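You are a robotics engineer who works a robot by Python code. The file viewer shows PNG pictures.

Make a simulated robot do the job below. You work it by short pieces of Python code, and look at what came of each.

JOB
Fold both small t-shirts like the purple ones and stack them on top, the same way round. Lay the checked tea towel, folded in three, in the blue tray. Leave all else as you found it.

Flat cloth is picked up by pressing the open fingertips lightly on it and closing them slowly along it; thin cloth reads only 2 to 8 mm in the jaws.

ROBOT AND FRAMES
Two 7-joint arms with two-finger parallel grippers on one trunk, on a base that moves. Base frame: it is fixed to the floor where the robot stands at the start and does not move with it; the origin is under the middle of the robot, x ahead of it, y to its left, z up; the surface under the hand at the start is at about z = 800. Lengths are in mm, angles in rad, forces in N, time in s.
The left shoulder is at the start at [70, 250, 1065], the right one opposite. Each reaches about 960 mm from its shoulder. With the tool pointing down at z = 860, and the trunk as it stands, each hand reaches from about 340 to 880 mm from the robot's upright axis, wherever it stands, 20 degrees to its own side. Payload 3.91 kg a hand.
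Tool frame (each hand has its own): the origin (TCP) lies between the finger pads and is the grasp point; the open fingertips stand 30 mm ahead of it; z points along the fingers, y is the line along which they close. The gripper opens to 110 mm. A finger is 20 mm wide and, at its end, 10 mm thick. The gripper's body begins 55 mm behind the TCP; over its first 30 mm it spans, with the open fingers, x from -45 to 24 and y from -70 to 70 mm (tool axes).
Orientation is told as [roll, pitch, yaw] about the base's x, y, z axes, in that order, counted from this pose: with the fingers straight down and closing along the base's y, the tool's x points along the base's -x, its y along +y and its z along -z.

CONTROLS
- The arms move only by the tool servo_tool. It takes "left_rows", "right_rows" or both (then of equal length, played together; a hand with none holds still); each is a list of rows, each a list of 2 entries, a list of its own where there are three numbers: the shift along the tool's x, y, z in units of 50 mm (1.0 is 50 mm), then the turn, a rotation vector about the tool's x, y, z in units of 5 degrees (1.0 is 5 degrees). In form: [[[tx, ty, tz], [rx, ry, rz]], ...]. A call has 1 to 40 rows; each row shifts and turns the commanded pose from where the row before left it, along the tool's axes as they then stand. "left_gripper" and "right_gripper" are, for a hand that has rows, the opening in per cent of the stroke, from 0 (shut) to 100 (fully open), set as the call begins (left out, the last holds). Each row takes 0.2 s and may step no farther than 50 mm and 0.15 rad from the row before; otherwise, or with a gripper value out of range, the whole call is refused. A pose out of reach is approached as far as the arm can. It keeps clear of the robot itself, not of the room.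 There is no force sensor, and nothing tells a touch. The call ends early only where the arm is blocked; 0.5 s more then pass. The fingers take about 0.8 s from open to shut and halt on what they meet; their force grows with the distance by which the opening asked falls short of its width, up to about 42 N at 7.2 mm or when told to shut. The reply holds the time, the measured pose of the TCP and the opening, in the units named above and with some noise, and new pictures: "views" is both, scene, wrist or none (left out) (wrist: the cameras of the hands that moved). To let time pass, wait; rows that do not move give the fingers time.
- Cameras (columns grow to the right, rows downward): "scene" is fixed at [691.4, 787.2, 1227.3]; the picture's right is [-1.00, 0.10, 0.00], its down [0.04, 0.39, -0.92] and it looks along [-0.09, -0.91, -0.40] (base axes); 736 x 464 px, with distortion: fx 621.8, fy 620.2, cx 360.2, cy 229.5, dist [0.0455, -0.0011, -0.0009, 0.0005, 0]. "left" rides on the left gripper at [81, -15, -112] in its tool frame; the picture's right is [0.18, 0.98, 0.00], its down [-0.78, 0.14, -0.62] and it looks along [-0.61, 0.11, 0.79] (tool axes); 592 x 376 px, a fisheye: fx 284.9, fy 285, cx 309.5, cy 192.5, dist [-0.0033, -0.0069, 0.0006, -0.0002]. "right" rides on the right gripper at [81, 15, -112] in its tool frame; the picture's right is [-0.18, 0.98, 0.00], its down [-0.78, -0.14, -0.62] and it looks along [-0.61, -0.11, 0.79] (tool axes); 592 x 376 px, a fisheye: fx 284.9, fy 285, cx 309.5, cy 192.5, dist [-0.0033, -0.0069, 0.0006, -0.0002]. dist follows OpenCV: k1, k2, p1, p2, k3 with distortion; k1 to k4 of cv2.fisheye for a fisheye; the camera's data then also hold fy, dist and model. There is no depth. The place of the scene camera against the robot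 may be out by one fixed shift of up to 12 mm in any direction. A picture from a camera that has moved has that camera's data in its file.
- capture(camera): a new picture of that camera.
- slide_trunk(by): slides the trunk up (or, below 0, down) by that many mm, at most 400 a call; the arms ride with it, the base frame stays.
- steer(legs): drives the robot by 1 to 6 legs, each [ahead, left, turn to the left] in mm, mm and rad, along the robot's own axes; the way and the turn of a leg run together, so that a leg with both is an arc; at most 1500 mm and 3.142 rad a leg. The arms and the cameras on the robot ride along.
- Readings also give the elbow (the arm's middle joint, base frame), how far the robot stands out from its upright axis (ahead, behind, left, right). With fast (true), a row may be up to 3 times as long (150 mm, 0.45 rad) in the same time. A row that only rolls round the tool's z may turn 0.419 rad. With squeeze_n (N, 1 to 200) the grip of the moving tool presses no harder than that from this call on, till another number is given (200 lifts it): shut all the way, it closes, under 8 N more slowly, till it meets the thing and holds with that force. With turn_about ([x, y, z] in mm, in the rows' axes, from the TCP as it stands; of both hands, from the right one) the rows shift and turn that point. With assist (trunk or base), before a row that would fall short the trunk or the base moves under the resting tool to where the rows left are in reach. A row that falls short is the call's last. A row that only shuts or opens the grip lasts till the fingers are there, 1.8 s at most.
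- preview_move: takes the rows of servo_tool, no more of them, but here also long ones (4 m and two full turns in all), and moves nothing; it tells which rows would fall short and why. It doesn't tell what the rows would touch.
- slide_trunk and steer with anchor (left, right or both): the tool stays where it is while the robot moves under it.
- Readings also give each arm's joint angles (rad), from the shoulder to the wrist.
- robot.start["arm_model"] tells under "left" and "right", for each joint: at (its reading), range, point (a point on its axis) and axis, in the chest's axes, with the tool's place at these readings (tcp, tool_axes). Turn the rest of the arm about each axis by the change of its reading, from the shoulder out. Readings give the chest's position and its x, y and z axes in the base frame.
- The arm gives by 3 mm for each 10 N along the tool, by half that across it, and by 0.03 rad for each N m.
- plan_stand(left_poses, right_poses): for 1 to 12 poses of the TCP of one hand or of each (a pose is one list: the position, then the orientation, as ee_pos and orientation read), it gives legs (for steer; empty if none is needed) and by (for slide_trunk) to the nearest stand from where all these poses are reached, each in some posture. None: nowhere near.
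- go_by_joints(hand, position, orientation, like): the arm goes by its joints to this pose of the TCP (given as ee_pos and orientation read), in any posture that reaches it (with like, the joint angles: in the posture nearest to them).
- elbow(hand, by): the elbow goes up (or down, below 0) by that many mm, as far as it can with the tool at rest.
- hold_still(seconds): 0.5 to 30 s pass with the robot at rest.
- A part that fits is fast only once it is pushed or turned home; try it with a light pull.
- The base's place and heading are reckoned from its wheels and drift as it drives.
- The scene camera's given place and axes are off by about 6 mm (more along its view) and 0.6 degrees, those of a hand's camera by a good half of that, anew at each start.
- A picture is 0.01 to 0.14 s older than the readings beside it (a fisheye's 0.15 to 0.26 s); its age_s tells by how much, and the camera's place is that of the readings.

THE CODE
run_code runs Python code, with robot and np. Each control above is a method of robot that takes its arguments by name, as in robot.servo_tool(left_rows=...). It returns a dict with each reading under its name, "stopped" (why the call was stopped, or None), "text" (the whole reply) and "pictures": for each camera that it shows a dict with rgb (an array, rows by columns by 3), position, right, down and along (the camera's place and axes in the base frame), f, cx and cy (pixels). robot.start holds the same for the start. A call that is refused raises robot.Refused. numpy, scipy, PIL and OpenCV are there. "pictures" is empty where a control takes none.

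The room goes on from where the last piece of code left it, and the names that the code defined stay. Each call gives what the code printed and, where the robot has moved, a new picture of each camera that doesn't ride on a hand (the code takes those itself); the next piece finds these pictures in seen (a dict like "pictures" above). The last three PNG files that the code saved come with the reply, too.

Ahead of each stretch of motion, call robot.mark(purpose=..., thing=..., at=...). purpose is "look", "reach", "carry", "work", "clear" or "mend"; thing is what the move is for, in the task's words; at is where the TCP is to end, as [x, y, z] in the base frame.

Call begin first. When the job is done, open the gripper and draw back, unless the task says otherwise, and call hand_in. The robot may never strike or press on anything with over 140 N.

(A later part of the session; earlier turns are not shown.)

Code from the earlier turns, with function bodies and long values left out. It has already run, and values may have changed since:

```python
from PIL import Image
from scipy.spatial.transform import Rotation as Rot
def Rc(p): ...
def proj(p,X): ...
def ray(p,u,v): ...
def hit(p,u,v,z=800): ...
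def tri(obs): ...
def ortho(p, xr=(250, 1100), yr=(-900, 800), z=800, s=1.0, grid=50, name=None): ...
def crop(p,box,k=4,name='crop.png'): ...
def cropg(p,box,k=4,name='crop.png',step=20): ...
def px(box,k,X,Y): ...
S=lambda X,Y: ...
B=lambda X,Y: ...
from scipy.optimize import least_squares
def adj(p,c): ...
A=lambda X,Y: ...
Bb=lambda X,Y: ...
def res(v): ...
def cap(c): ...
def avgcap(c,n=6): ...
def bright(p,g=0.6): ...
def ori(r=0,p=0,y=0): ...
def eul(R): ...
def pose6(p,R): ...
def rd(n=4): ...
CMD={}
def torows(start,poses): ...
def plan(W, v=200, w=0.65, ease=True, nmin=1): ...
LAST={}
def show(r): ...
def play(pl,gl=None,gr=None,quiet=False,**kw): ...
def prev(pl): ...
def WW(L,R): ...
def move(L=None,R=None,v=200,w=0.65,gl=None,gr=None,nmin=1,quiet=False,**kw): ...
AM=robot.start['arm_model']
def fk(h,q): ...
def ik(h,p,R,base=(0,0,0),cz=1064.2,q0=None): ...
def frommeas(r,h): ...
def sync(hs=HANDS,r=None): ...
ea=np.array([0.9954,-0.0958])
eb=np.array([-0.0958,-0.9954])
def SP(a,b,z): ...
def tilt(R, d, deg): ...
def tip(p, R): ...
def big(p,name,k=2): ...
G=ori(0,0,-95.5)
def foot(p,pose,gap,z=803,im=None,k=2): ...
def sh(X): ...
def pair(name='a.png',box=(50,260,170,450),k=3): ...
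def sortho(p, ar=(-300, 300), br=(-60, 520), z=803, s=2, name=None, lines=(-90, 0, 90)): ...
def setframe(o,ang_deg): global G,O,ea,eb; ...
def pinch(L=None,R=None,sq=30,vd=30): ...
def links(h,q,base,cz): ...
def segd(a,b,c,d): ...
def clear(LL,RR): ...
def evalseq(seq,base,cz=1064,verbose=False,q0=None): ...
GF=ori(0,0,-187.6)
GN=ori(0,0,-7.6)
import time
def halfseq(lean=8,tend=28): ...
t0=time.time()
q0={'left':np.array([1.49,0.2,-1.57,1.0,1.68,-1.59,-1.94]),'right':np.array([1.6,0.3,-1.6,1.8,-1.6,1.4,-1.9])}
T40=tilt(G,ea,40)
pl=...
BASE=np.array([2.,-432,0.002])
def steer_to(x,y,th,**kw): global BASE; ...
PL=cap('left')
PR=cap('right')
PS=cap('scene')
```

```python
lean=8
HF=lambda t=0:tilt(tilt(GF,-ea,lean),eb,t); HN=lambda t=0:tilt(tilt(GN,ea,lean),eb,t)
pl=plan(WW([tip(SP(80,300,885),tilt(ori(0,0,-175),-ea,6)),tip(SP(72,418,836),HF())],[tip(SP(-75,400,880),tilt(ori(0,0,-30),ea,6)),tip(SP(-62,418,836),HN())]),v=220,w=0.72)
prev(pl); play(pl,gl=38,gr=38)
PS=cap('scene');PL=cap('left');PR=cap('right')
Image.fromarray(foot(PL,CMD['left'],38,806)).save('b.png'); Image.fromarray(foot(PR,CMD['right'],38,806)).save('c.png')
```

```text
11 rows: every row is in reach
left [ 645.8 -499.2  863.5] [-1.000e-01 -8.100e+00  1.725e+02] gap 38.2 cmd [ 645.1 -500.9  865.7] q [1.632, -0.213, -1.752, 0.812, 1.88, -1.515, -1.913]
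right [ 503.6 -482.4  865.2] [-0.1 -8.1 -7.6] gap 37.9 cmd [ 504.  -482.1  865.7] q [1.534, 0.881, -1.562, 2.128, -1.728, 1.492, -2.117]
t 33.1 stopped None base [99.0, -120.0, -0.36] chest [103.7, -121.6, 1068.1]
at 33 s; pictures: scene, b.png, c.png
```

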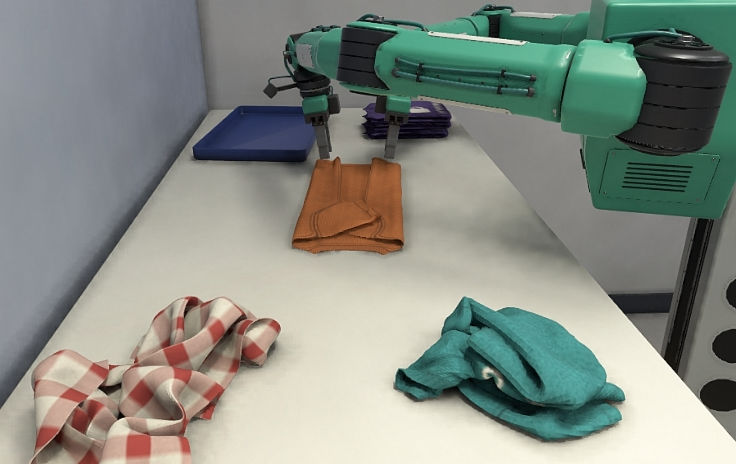

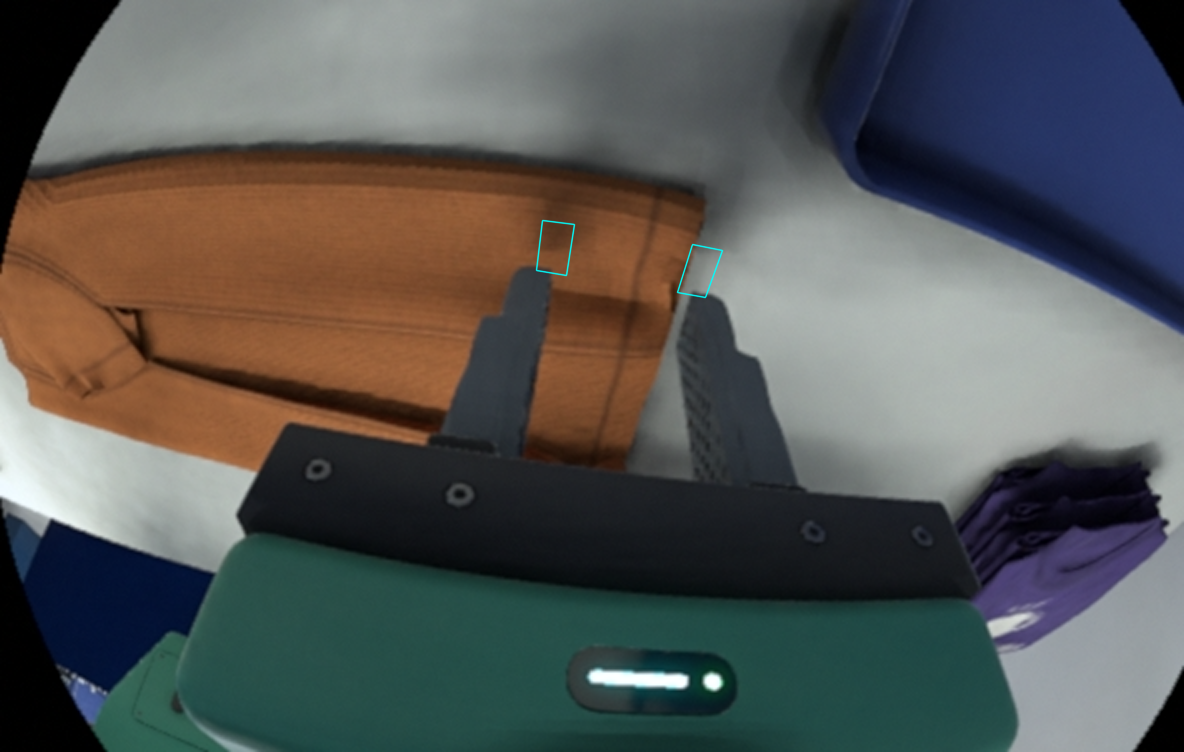

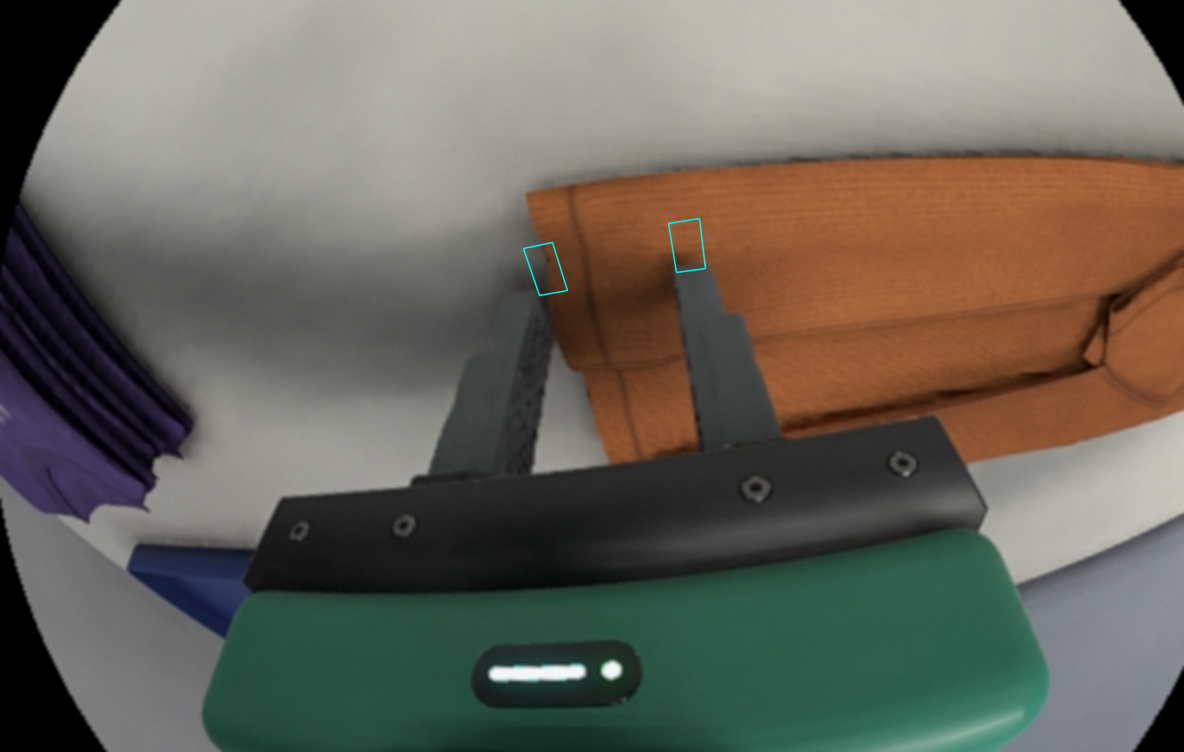

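```python
MK=dict(purpose="work",thing="orange t-shirt",at=[float(x) for x in SP(68,45,860)])
move(L=[tip(SP(73,411,815),HF())],R=[tip(SP(-63,414,815),HN())],v=70,quiet=True) if False else None
pinch(tip(SP(73,411,802),HF()),tip(SP(-63,414,802),HN()),vd=45,sq=35)
PS=cap('scene');PL=cap('left');PR=cap('right'); pair('b.png'); sortho(PS,name='a.png',z=803,ar=(-200,200))
```

```text
touch z [(834.6, np.float64(831.7)), (836.8, np.float64(831.7))]
left [ 647.9 -492.5  836.1] [  0.2  -7.6 172.5] gap 6.6 cmd [ 647.  -494.1  831.7] q [1.599, -0.197, -1.78, 0.838, 1.864, -1.47, -1.908]
right [ 504.1 -478.1  833.9] [-0.2 -8.3 -7.7] gap 4.5 cmd [ 503.6 -478.   831.7] q [1.503, 0.871, -1.613, 2.121, -1.787, 1.443, -2.101]
t 36.7 stopped None base [99.0, -120.0, -0.36] chest [101.7, -119.8, 1068.5]
at 37 s; pictures: scene, b.png, a.png
```

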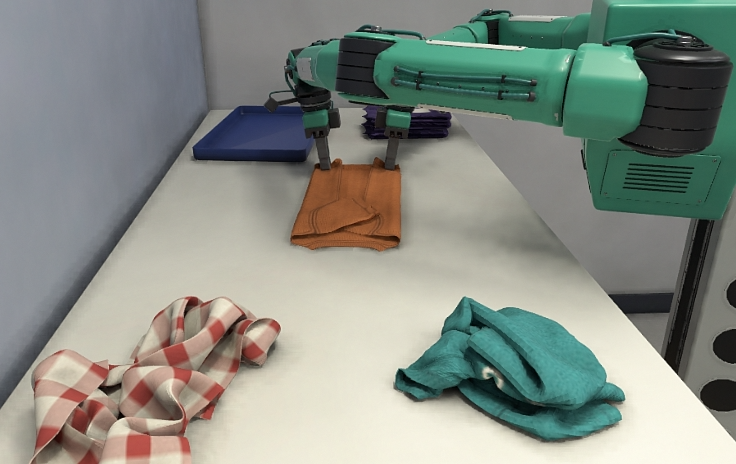

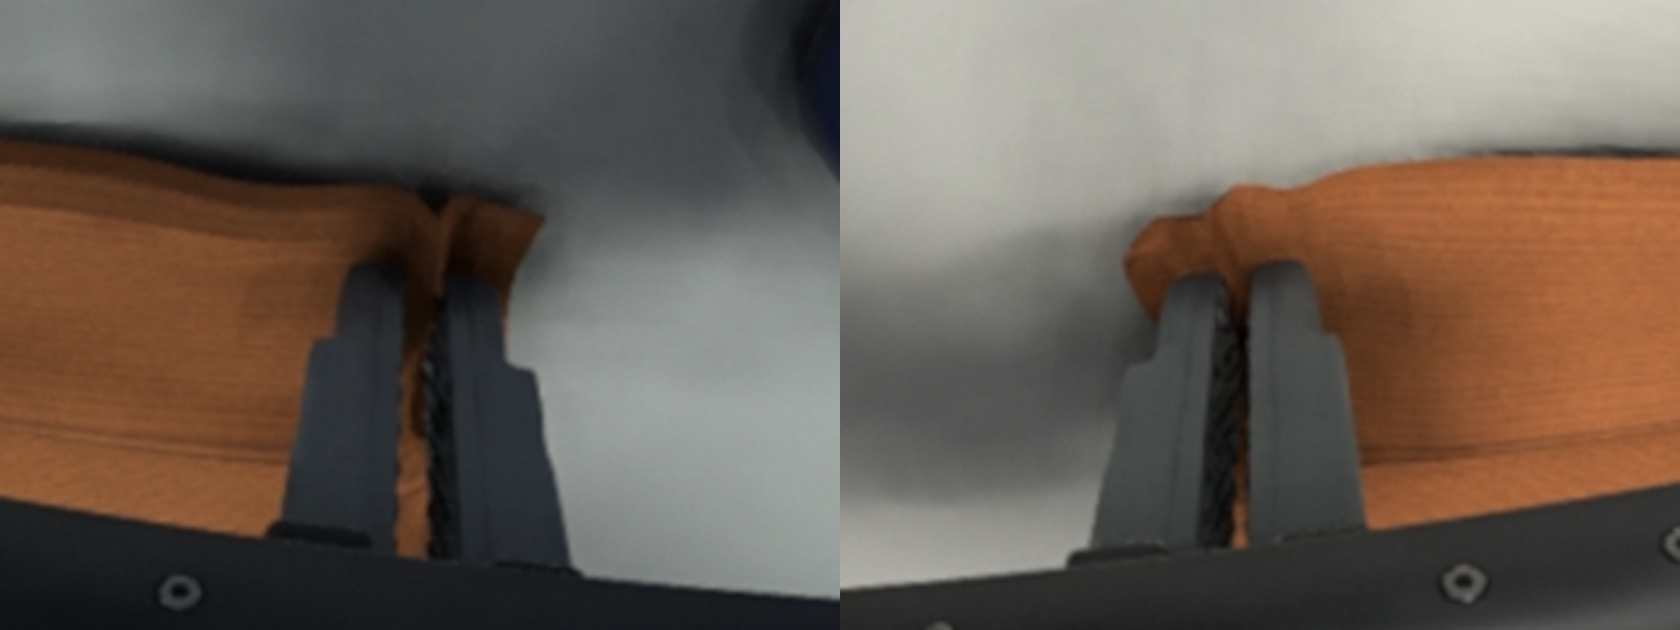

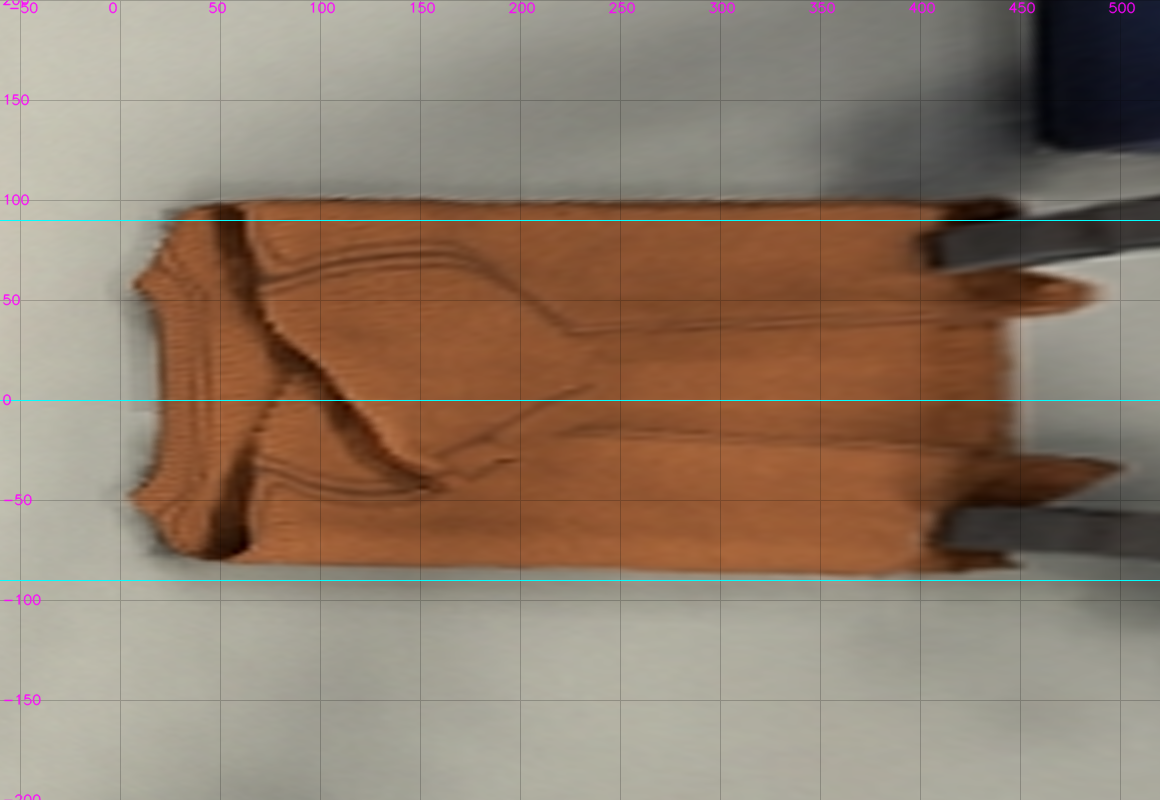

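```python
path=[(388,860,2),(322,930,6),(238,964,12),(155,942,18),(88,885,24),(53,840,28)]
pl=plan(WW([tip(SP(73+2*i/5,b,z),HF(t)) for i,(b,z,t) in enumerate(path)],[tip(SP(-63+3*i/5,b,z),HN(t)) for i,(b,z,t) in enumerate(path)]),v=160)
prev(pl)
```

```text
17 rows: every row is in reach
at 37 s; pictures: scene
```

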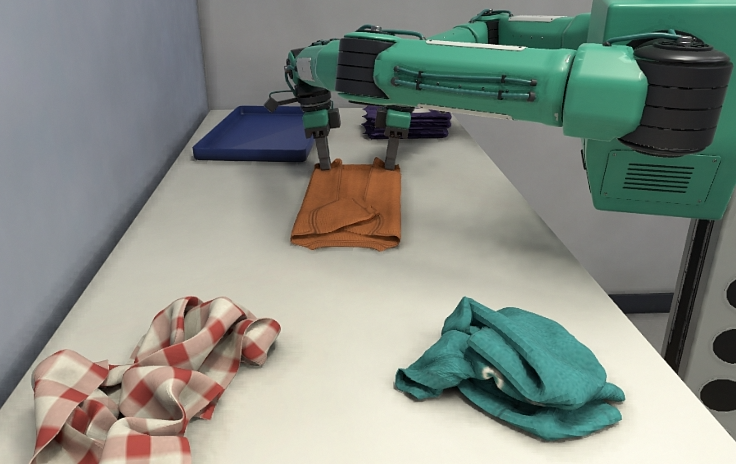

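```python
play(pl)
PS=cap('scene');PL=cap('left');PR=cap('right')
big(PL,'b.png'); big(PR,'c.png'); cropg(PS,(260,150,440,270),7,'a.png')
```

```text
left [ 698.1 -125.3  866.9] [ 28.4  -7.  168.4] gap 5.9 cmd [ 698.2 -125.7  866.2] q [1.553, 0.963, -1.625, 1.843, 1.913, -1.148, -2.164]
right [ 558.3 -107.2  866.1] [-28.3  -6.9  -4. ] gap 4.4 cmd [ 556.1 -106.8  866.2] q [1.792, -0.337, -1.824, 1.515, -1.48, 1.751, -1.602]
t 41.2 stopped None base [99.0, -120.0, -0.358] chest [103.3, -118.3, 1064.2]
at 41 s; pictures: scene, b.png, c.png, a.png
```

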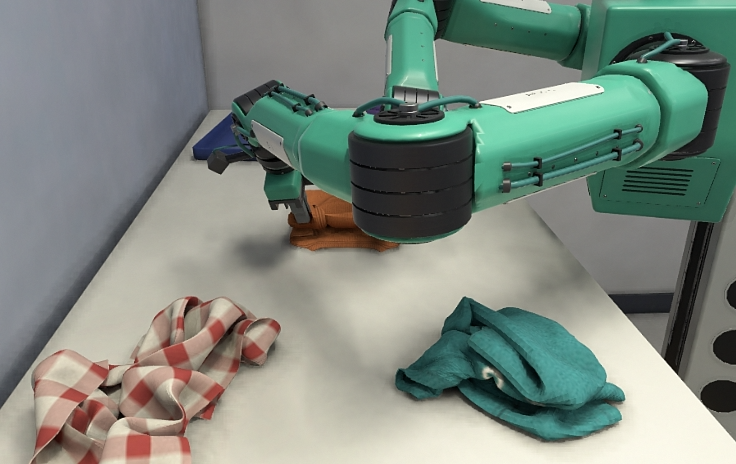

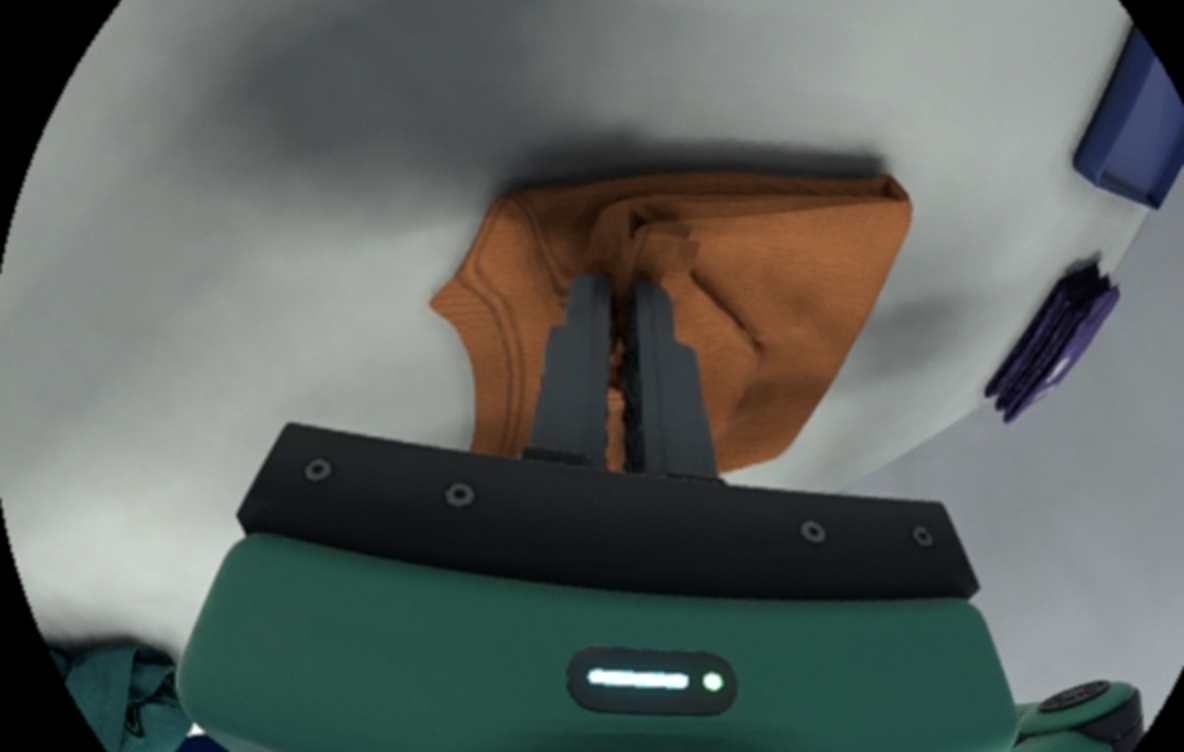

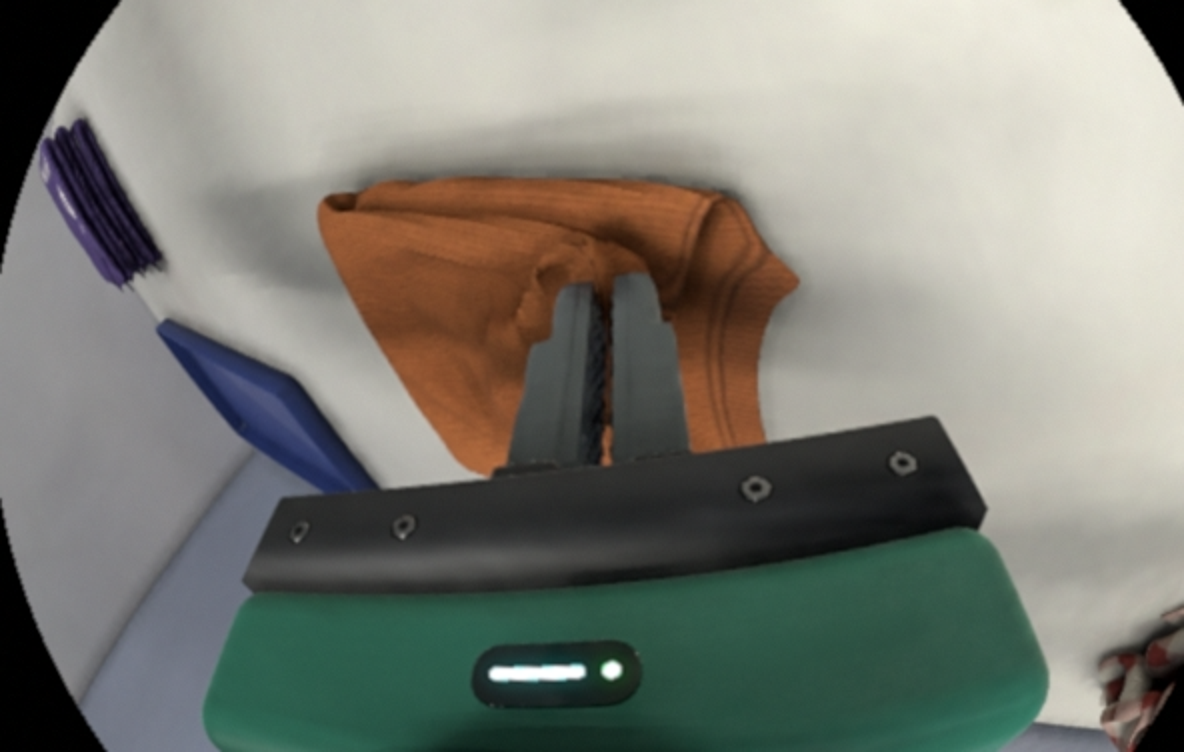

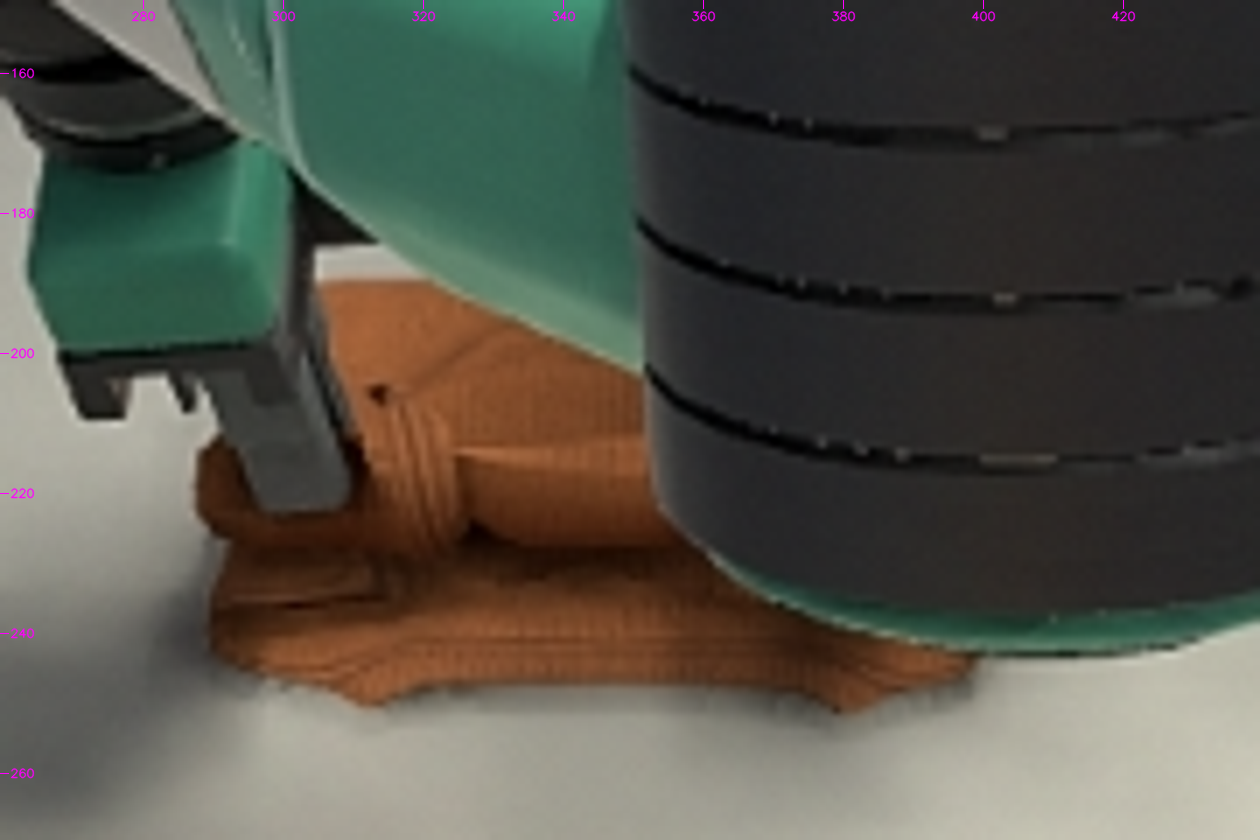

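```python
def shz(X): return np.r_[sh(X),round(X[2],1)]
print('collar',sh(hit(PL,430/2,302/2,803)),sh(hit(PR,800/2,281/2,803)))
X,e=tri([(PL,908/2,200/2),(PR,470/2,470/2)]);print('far fold corner',shz(X),e)
X,e=tri([(PL,783/2,455/2),(PR,318/2,210/2)]);print('near fold corner',shz(X),e)
for z in (815,825): print(z,[sh(hit(PL,u/2,v/2,z)) for u,v in [(912,205),(850,345),(783,455)]],[sh(hit(PR,u/2,v/2,z)) for u,v in [(318,210),(385,350),(460,462)]])
```

```text
collar [58.3  5.4] [-49.4   8. ]
far fold corner [100.9 191.5 832.2] [2.752216686241406, 2.7522365414040793]
near fold corner [-81.  204.9 830.3] [0.5531824432535487, 0.5546236051223097]
815 [array([ 88.6, 222.6]), array([ -7.6, 234.2]), array([-113.3,  233.1])] [array([-70.6, 235.5]), array([ 29.7, 244.5]), array([138.9, 236.3])]
825 [array([ 95.2, 204.2]), array([  6.2, 214.9]), array([-91.5, 213.9])] [array([-77.2, 216.3]), array([ 15.6, 224.6]), array([116.7, 217. ])]
at 41 s; pictures: none, as the robot has not moved
```

```python
move(L=[tip(SP(75,65,836),HF(28))],R=[tip(SP(-60,65,836),HN(28))],v=50,quiet=True)
robot.mark(purpose="clear",thing="orange t-shirt",at=[float(x) for x in SP(72,20,890)])
move(L=[tip(SP(75,65,838),HF(28))],R=[tip(SP(-60,65,838),HN(28))],gl=22,gr=22,nmin=2,quiet=True)
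pl=plan(WW([tip(SP(75,32,838),HF(24)),tip(SP(75,15,862),HF(18)),tip(SP(73,70,895),HF(8)),tip(SP(70,190,865),HF(0))],
           [tip(SP(-60,32,838),HN(24)),tip(SP(-60,15,862),HN(18)),tip(SP(-58,70,895),HN(8)),tip(SP(-54,190,865),HN(0))]),v=[80,120,180,180])
r=prev(pl)
if 'every row' in r['text']:
    play(pl)
    PS=cap('scene');PL=cap('left');PR=cap('right')
    big(PL,'b.png'); big(PR,'c.png'); cropg(PS,(260,150,440,270),7,'a.png')
```

```text
10 rows: every row is in reach
left [ 674.1 -274.3  894.4] [ -0.2  -8.1 172.5] gap 22.7 cmd [ 673.3 -274.7  894.7] q [1.709, 0.403, -1.717, 1.562, 1.833, -1.51, -1.78]
right [ 542.4 -256.6  897.1] [ 0.1 -7.8 -7.4] gap 21.6 cmd [ 542.1 -257.2  894.7] q [1.724, 0.295, -1.669, 1.99, -1.599, 1.447, -1.674]
t 47.5 stopped None base [99.0, -120.0, -0.358] chest [104.4, -118.8, 1067.8]
at 47 s; pictures: scene, b.png, c.png, a.png
```

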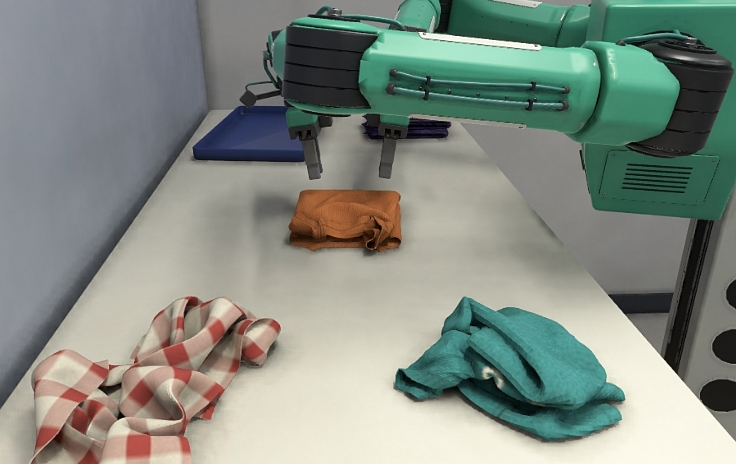

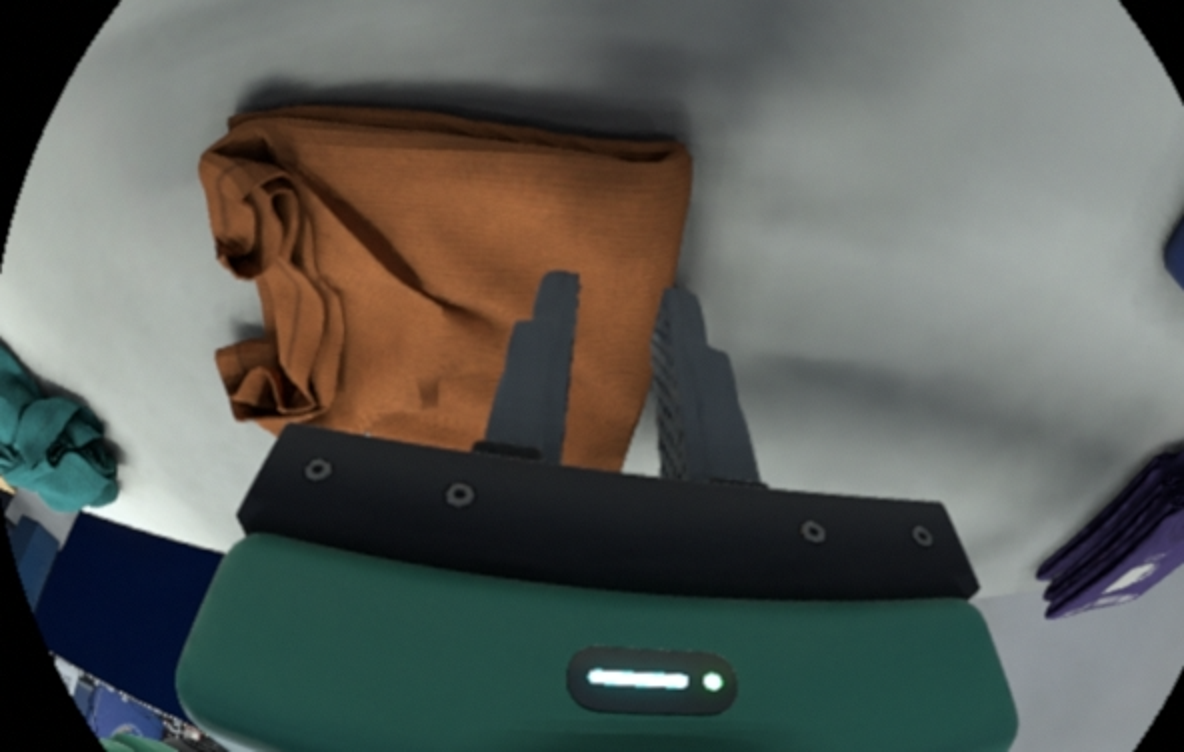

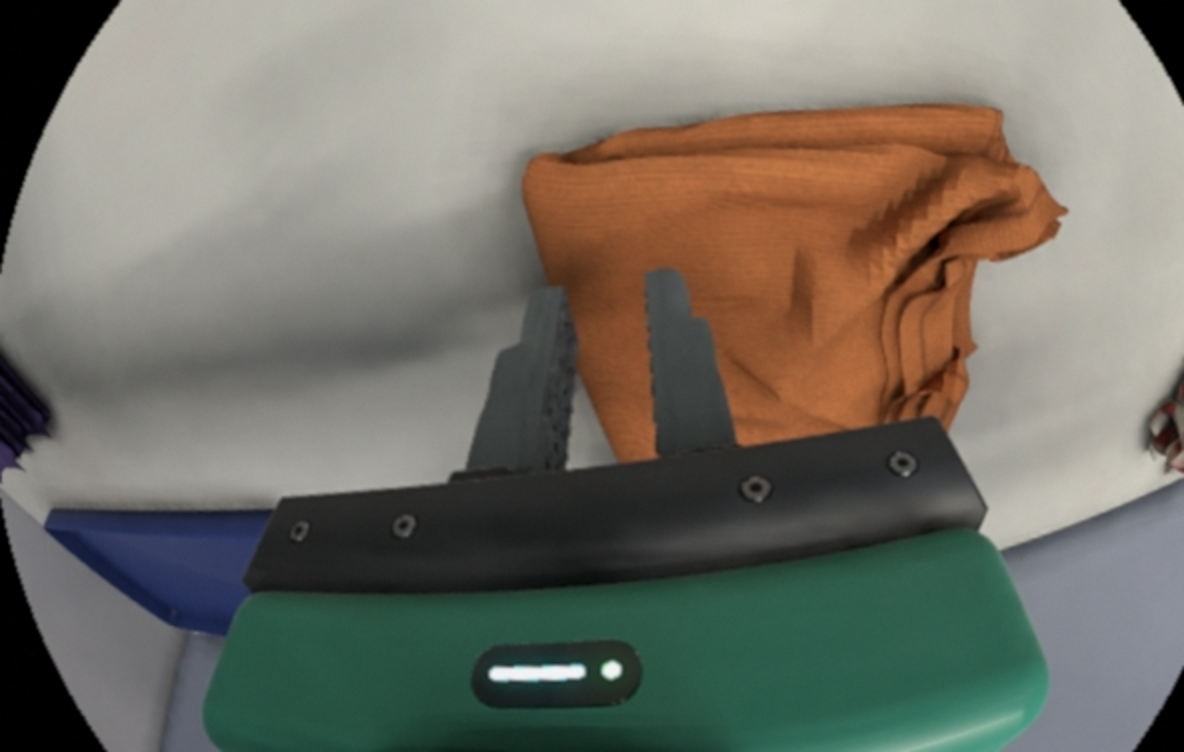

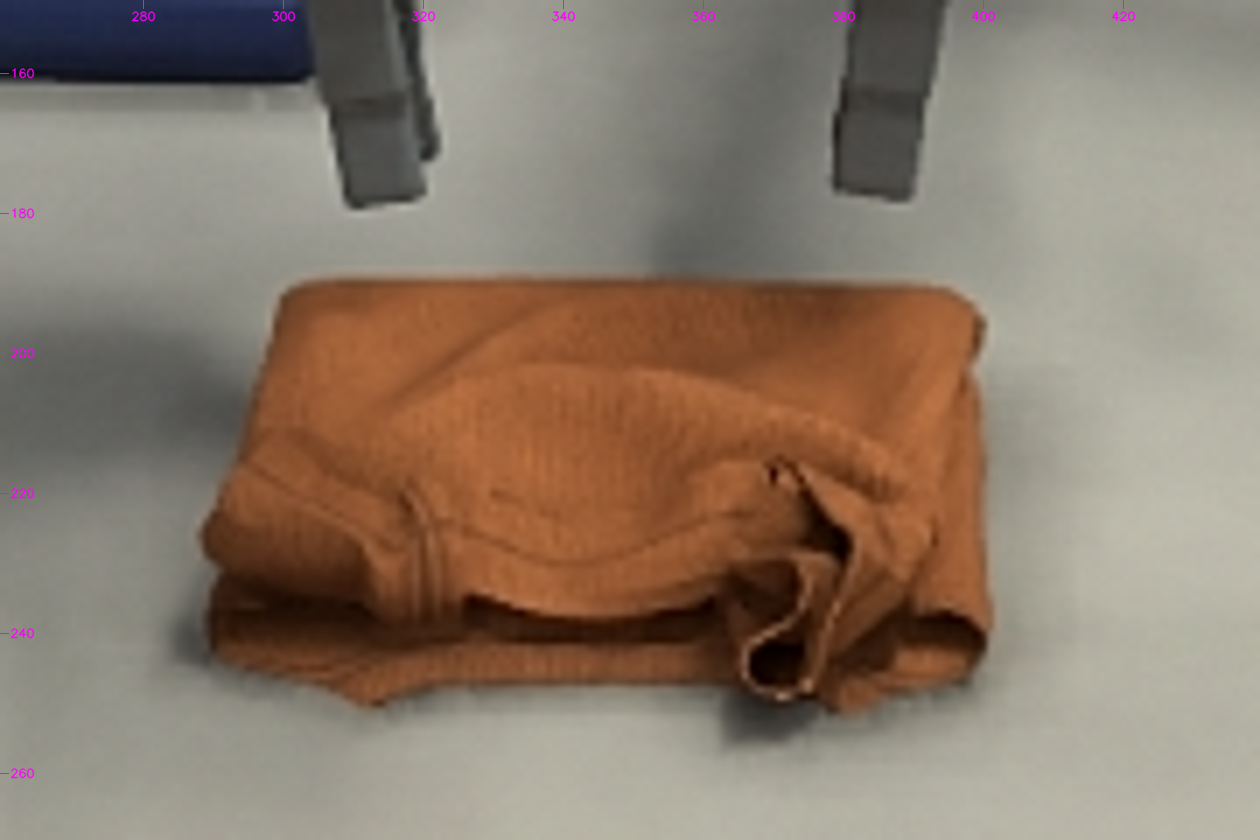

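```python
PL=avgcap('left',4);PR=avgcap('right',4)
cropg(bright(PL,0.7),(90,40,270,230),6,'a.png'); cropg(bright(PR,0.7),(380,40,550,230),6,'b.png')
a=sortho(bright(PL,.8),z=830,ar=(-130,140),br=(-50,260),s=2.6); b=sortho(bright(PR,.8),z=830,ar=(-130,140),br=(-50,260),s=2.6); Image.fromarray(np.hstack([a,b])).save('c.png')
```

```text
at 47 s; pictures: a.png, b.png, c.png
```

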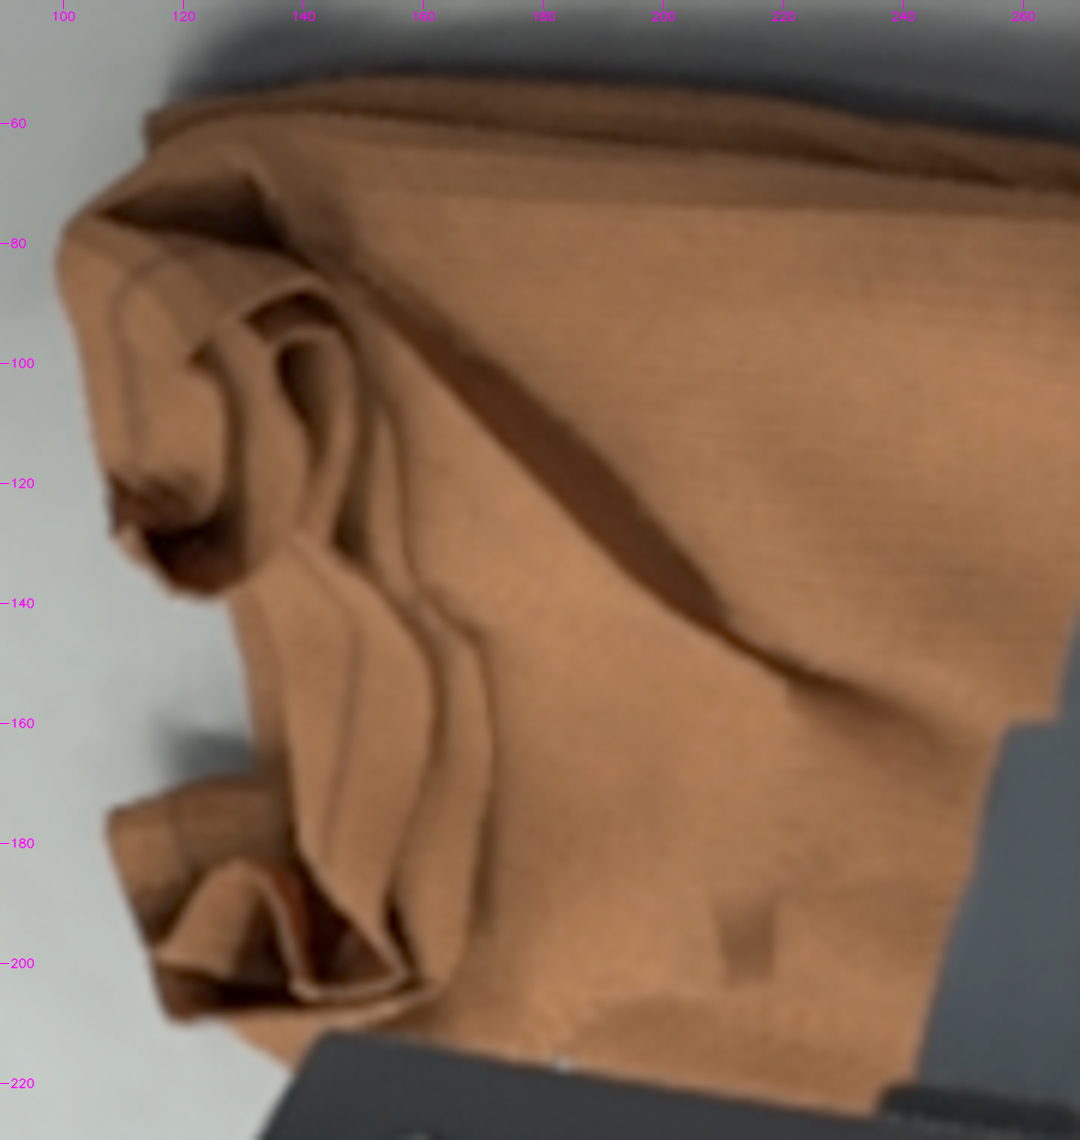

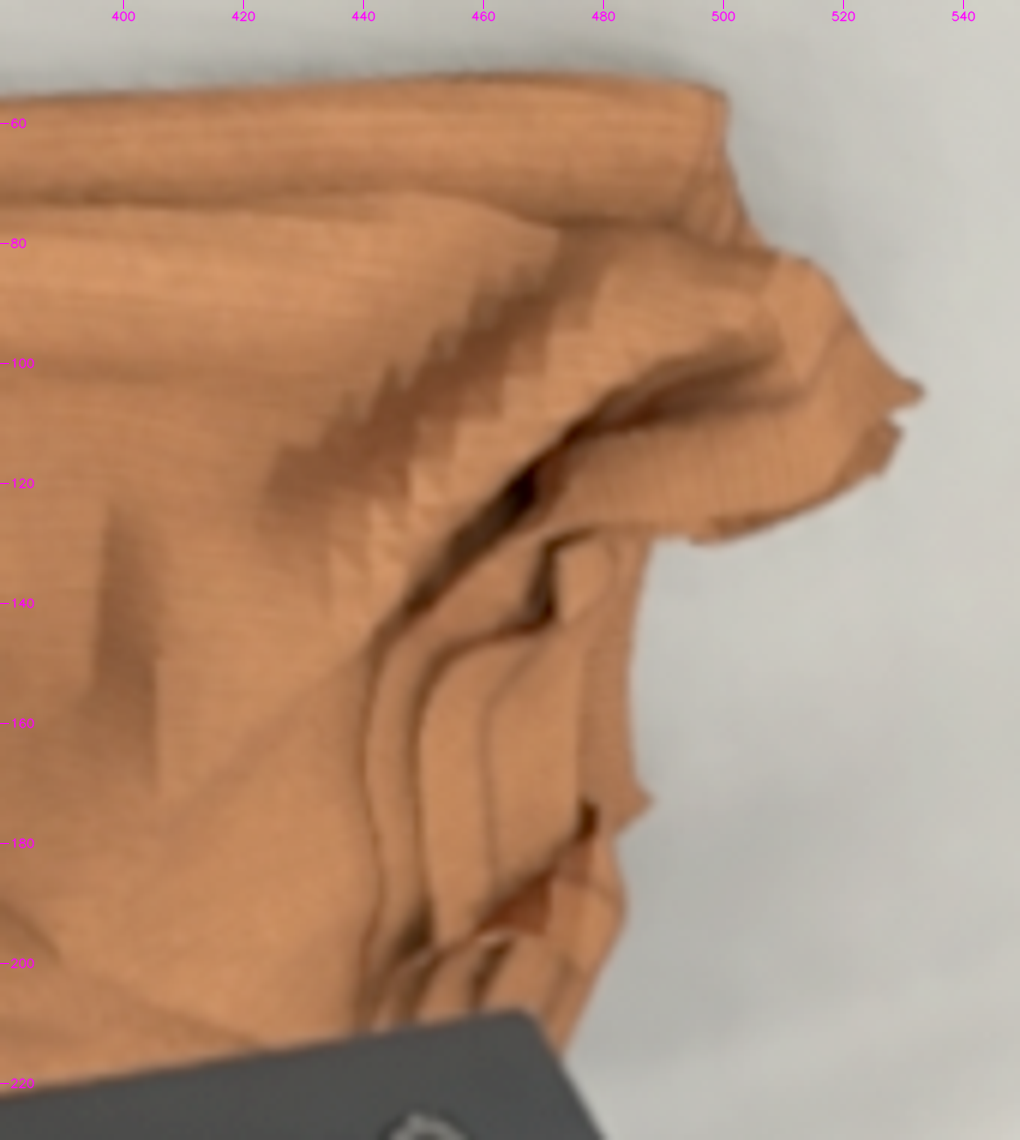

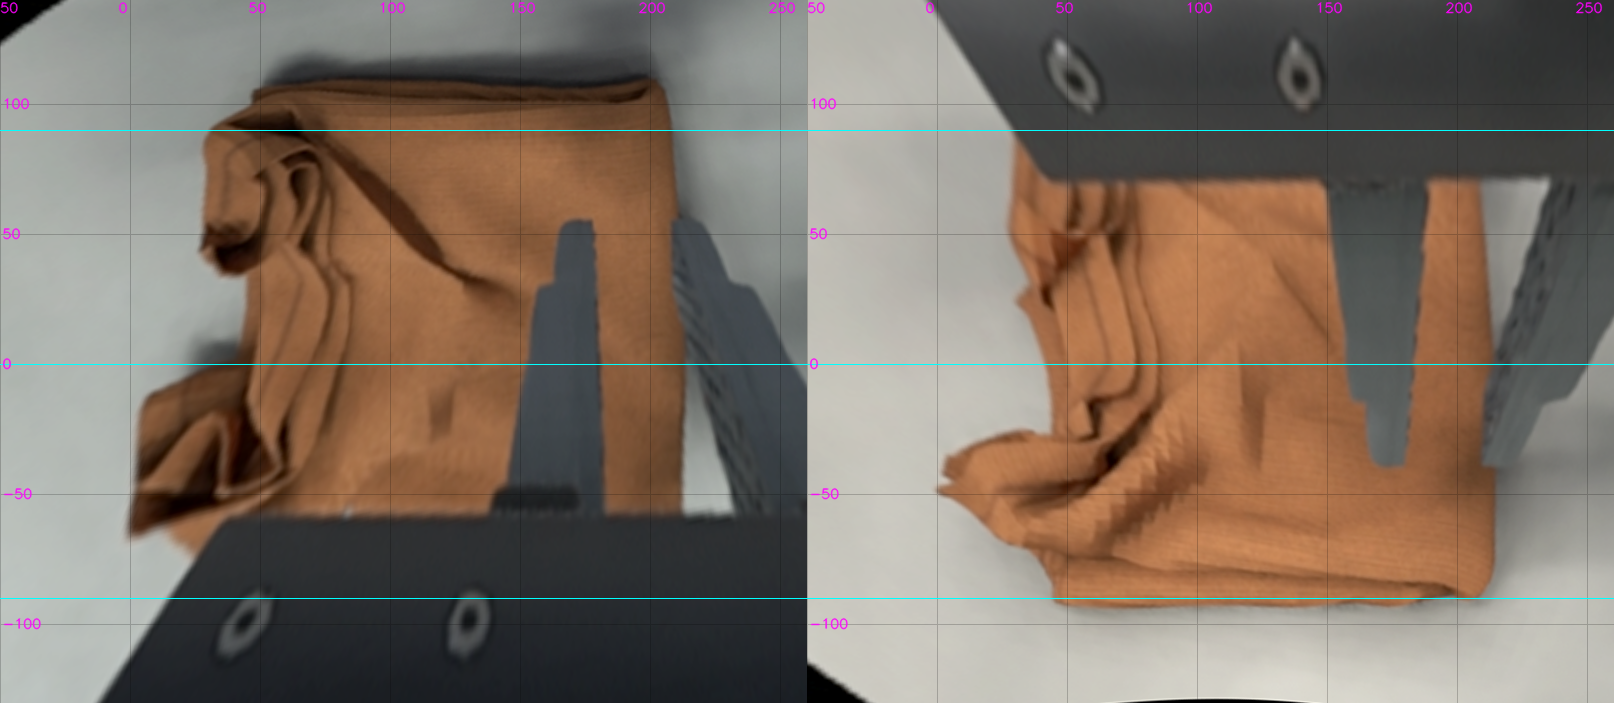

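```python
print(r.keys())
def ikn(h,p,R,base,cz,q0):
    # IK with a pull to the posture the controller seems to favour (elbow out at shoulder height)
    m=AM[h]; Rb=Rot.from_euler('z',base[2]).as_matrix(); pc=Rb.T@(np.asarray(p,float)-[base[0],base[1],cz])-[8,0,0]; Rc_=Rb.T@R
    lo,hi=np.array(m['range']).T; q0=np.clip(q0,lo+0.01,hi-0.01)
    def f(q):
        a,b,_=fk(h,q); return np.r_[(a-pc)/2,Rot.from_matrix(b@Rc_.T).as_rotvec()*100,0.01*(q-q0),0.2*(q[2]+1.65)]
    s=least_squares(f,q0,bounds=(lo,hi),max_nfev=25); return s.x,np.linalg.norm(s.fun[:3])*2,np.linalg.norm(s.fun[3:6])/100
EX=np.array([1.,0]);EY=np.array([0,1.])
GS=ori(0,0,-90)
def stk(x,z,t,lean=14,yc=-826,hw=62):
    return (tip([x,yc+hw,z],tilt(tilt(GS,-EY,lean),EX,t)),tip([x,yc-hw,z],tilt(tilt(GS,EY,lean),EX,t)))
seq=[stk(510,1075,15),stk(400,1000,28),stk(320,872,38),stk(285,900,38)]
def quick(seq,base,cz):
    c,s=np.cos(base[2]),np.sin(base[2]); Rb=np.array([[c,-s,0],[s,c,0],[0,0,1]]); out=[]
    for Lp,Rp in seq:
        row=[]
        for sg,(p,R) in ((1,Lp),(-1,Rp)):
            S_=Rb@[74,250*sg,0]+[base[0],base[1],cz]; W=p-190*R[:,2]; d=W-S_; D=np.linalg.norm(d); u=d/D
            if D>762 or D<260: return None
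            a=(400**2-370**2+D*D)/(2*D); rr=np.sqrt(400**2-a*a); n=np.cross([0,0,1.],u)*sg; n/=np.linalg.norm(n)
            E=S_+a*u+rr*n; w=np.arccos(np.dot((W-E)/370,R[:,2])); e=Rb.T@(E-S_); q2=np.arcsin(sg*e[1]/400)
            row+=[E[1],w,q2]
        out.append(row)
    out=np.array(out); return out[:,3].min(),out[:,[1,4]].max(),out[:,[2,5]].min()
res_=[]
for bx in range(-250,121,30):
  for by in range(-650,-200,30):
    for th in np.arange(-1.1,0,0.1):
      for cz in (1064,1164,1264):
        o=quick(seq,(bx,by,th),cz)
        if o and o[1]<1.95 and o[2]>-0.3: res_.append((round(o[0]),bx,by,round(th,1),cz,round(o[1],2),round(o[2],2)))
res_.sort(reverse=True); print(len(res_)); [print(x) for x in res_[:25]]
```

```text
dict_keys(['stopped', 'text', 'every row is in reach', 'pictures'])
1349
(-806, 110, -230, np.float64(-1.1), 1264, np.float64(1.8), np.float64(-0.18))
(-823, 80, -230, np.float64(-1.0), 1264, np.float64(1.75), np.float64(-0.23))
(-825, 110, -230, np.float64(-1.0), 1264, np.float64(1.76), np.float64(-0.29))
(-825, 80, -230, np.float64(-1.0), 1164, np.float64(1.88), np.float64(-0.2))
(-827, 110, -230, np.float64(-1.0), 1164, np.float64(1.89), np.float64(-0.27))
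(-833, 80, -260, np.float64(-1.1), 1264, np.float64(1.83), np.float64(-0.18))
(-837, 110, -260, np.float64(-1.1), 1264, np.float64(1.84), np.float64(-0.15))
(-839, 50, -230, np.float64(-0.9), 1264, np.float64(1.69), np.float64(-0.28))
(-841, 50, -230, np.float64(-0.9), 1164, np.float64(1.82), np.float64(-0.25))
(-850, 50, -260, np.float64(-1.0), 1264, np.float64(1.77), np.float64(-0.12))
(-852, 50, -260, np.float64(-1.0), 1164, np.float64(1.9), np.float64(-0.15))
(-854, 80, -260, np.float64(-1.0), 1264, np.float64(1.79), np.float64(-0.19))
(-855, 110, -260, np.float64(-1.0), 1264, np.float64(1.8), np.float64(-0.26))
(-856, 80, -260, np.float64(-1.0), 1164, np.float64(1.92), np.float64(-0.17))
(-857, 110, -260, np.float64(-1.0), 1164, np.float64(1.93), np.float64(-0.24))
(-859, 50, -290, np.float64(-1.1), 1264, np.float64(1.85), np.float64(-0.26))
(-864, 80, -290, np.float64(-1.1), 1264, np.float64(1.86), np.float64(-0.11))
(-865, 20, -260, np.float64(-0.9), 1264, np.float64(1.72), np.float64(-0.17))
(-867, 110, -290, np.float64(-1.1), 1264, np.float64(1.87), np.float64(-0.12))
(-867, 20, -260, np.float64(-0.9), 1164, np.float64(1.84), np.float64(-0.15))
(-870, 50, -260, np.float64(-0.9), 1264, np.float64(1.74), np.float64(-0.23))
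(-871, 80, -260, np.float64(-0.9), 1264, np.float64(1.75), np.float64(-0.3))
(-871, 50, -260, np.float64(-0.9), 1164, np.float64(1.86), np.float64(-0.21))
(-873, 80, -260, np.float64(-0.9), 1164, np.float64(1.88), np.float64(-0.28))
(-876, 20, -290, np.float64(-1.0), 1264, np.float64(1.79), np.float64(-0.18))
at 47 s; pictures: none, as the robot has not moved
```

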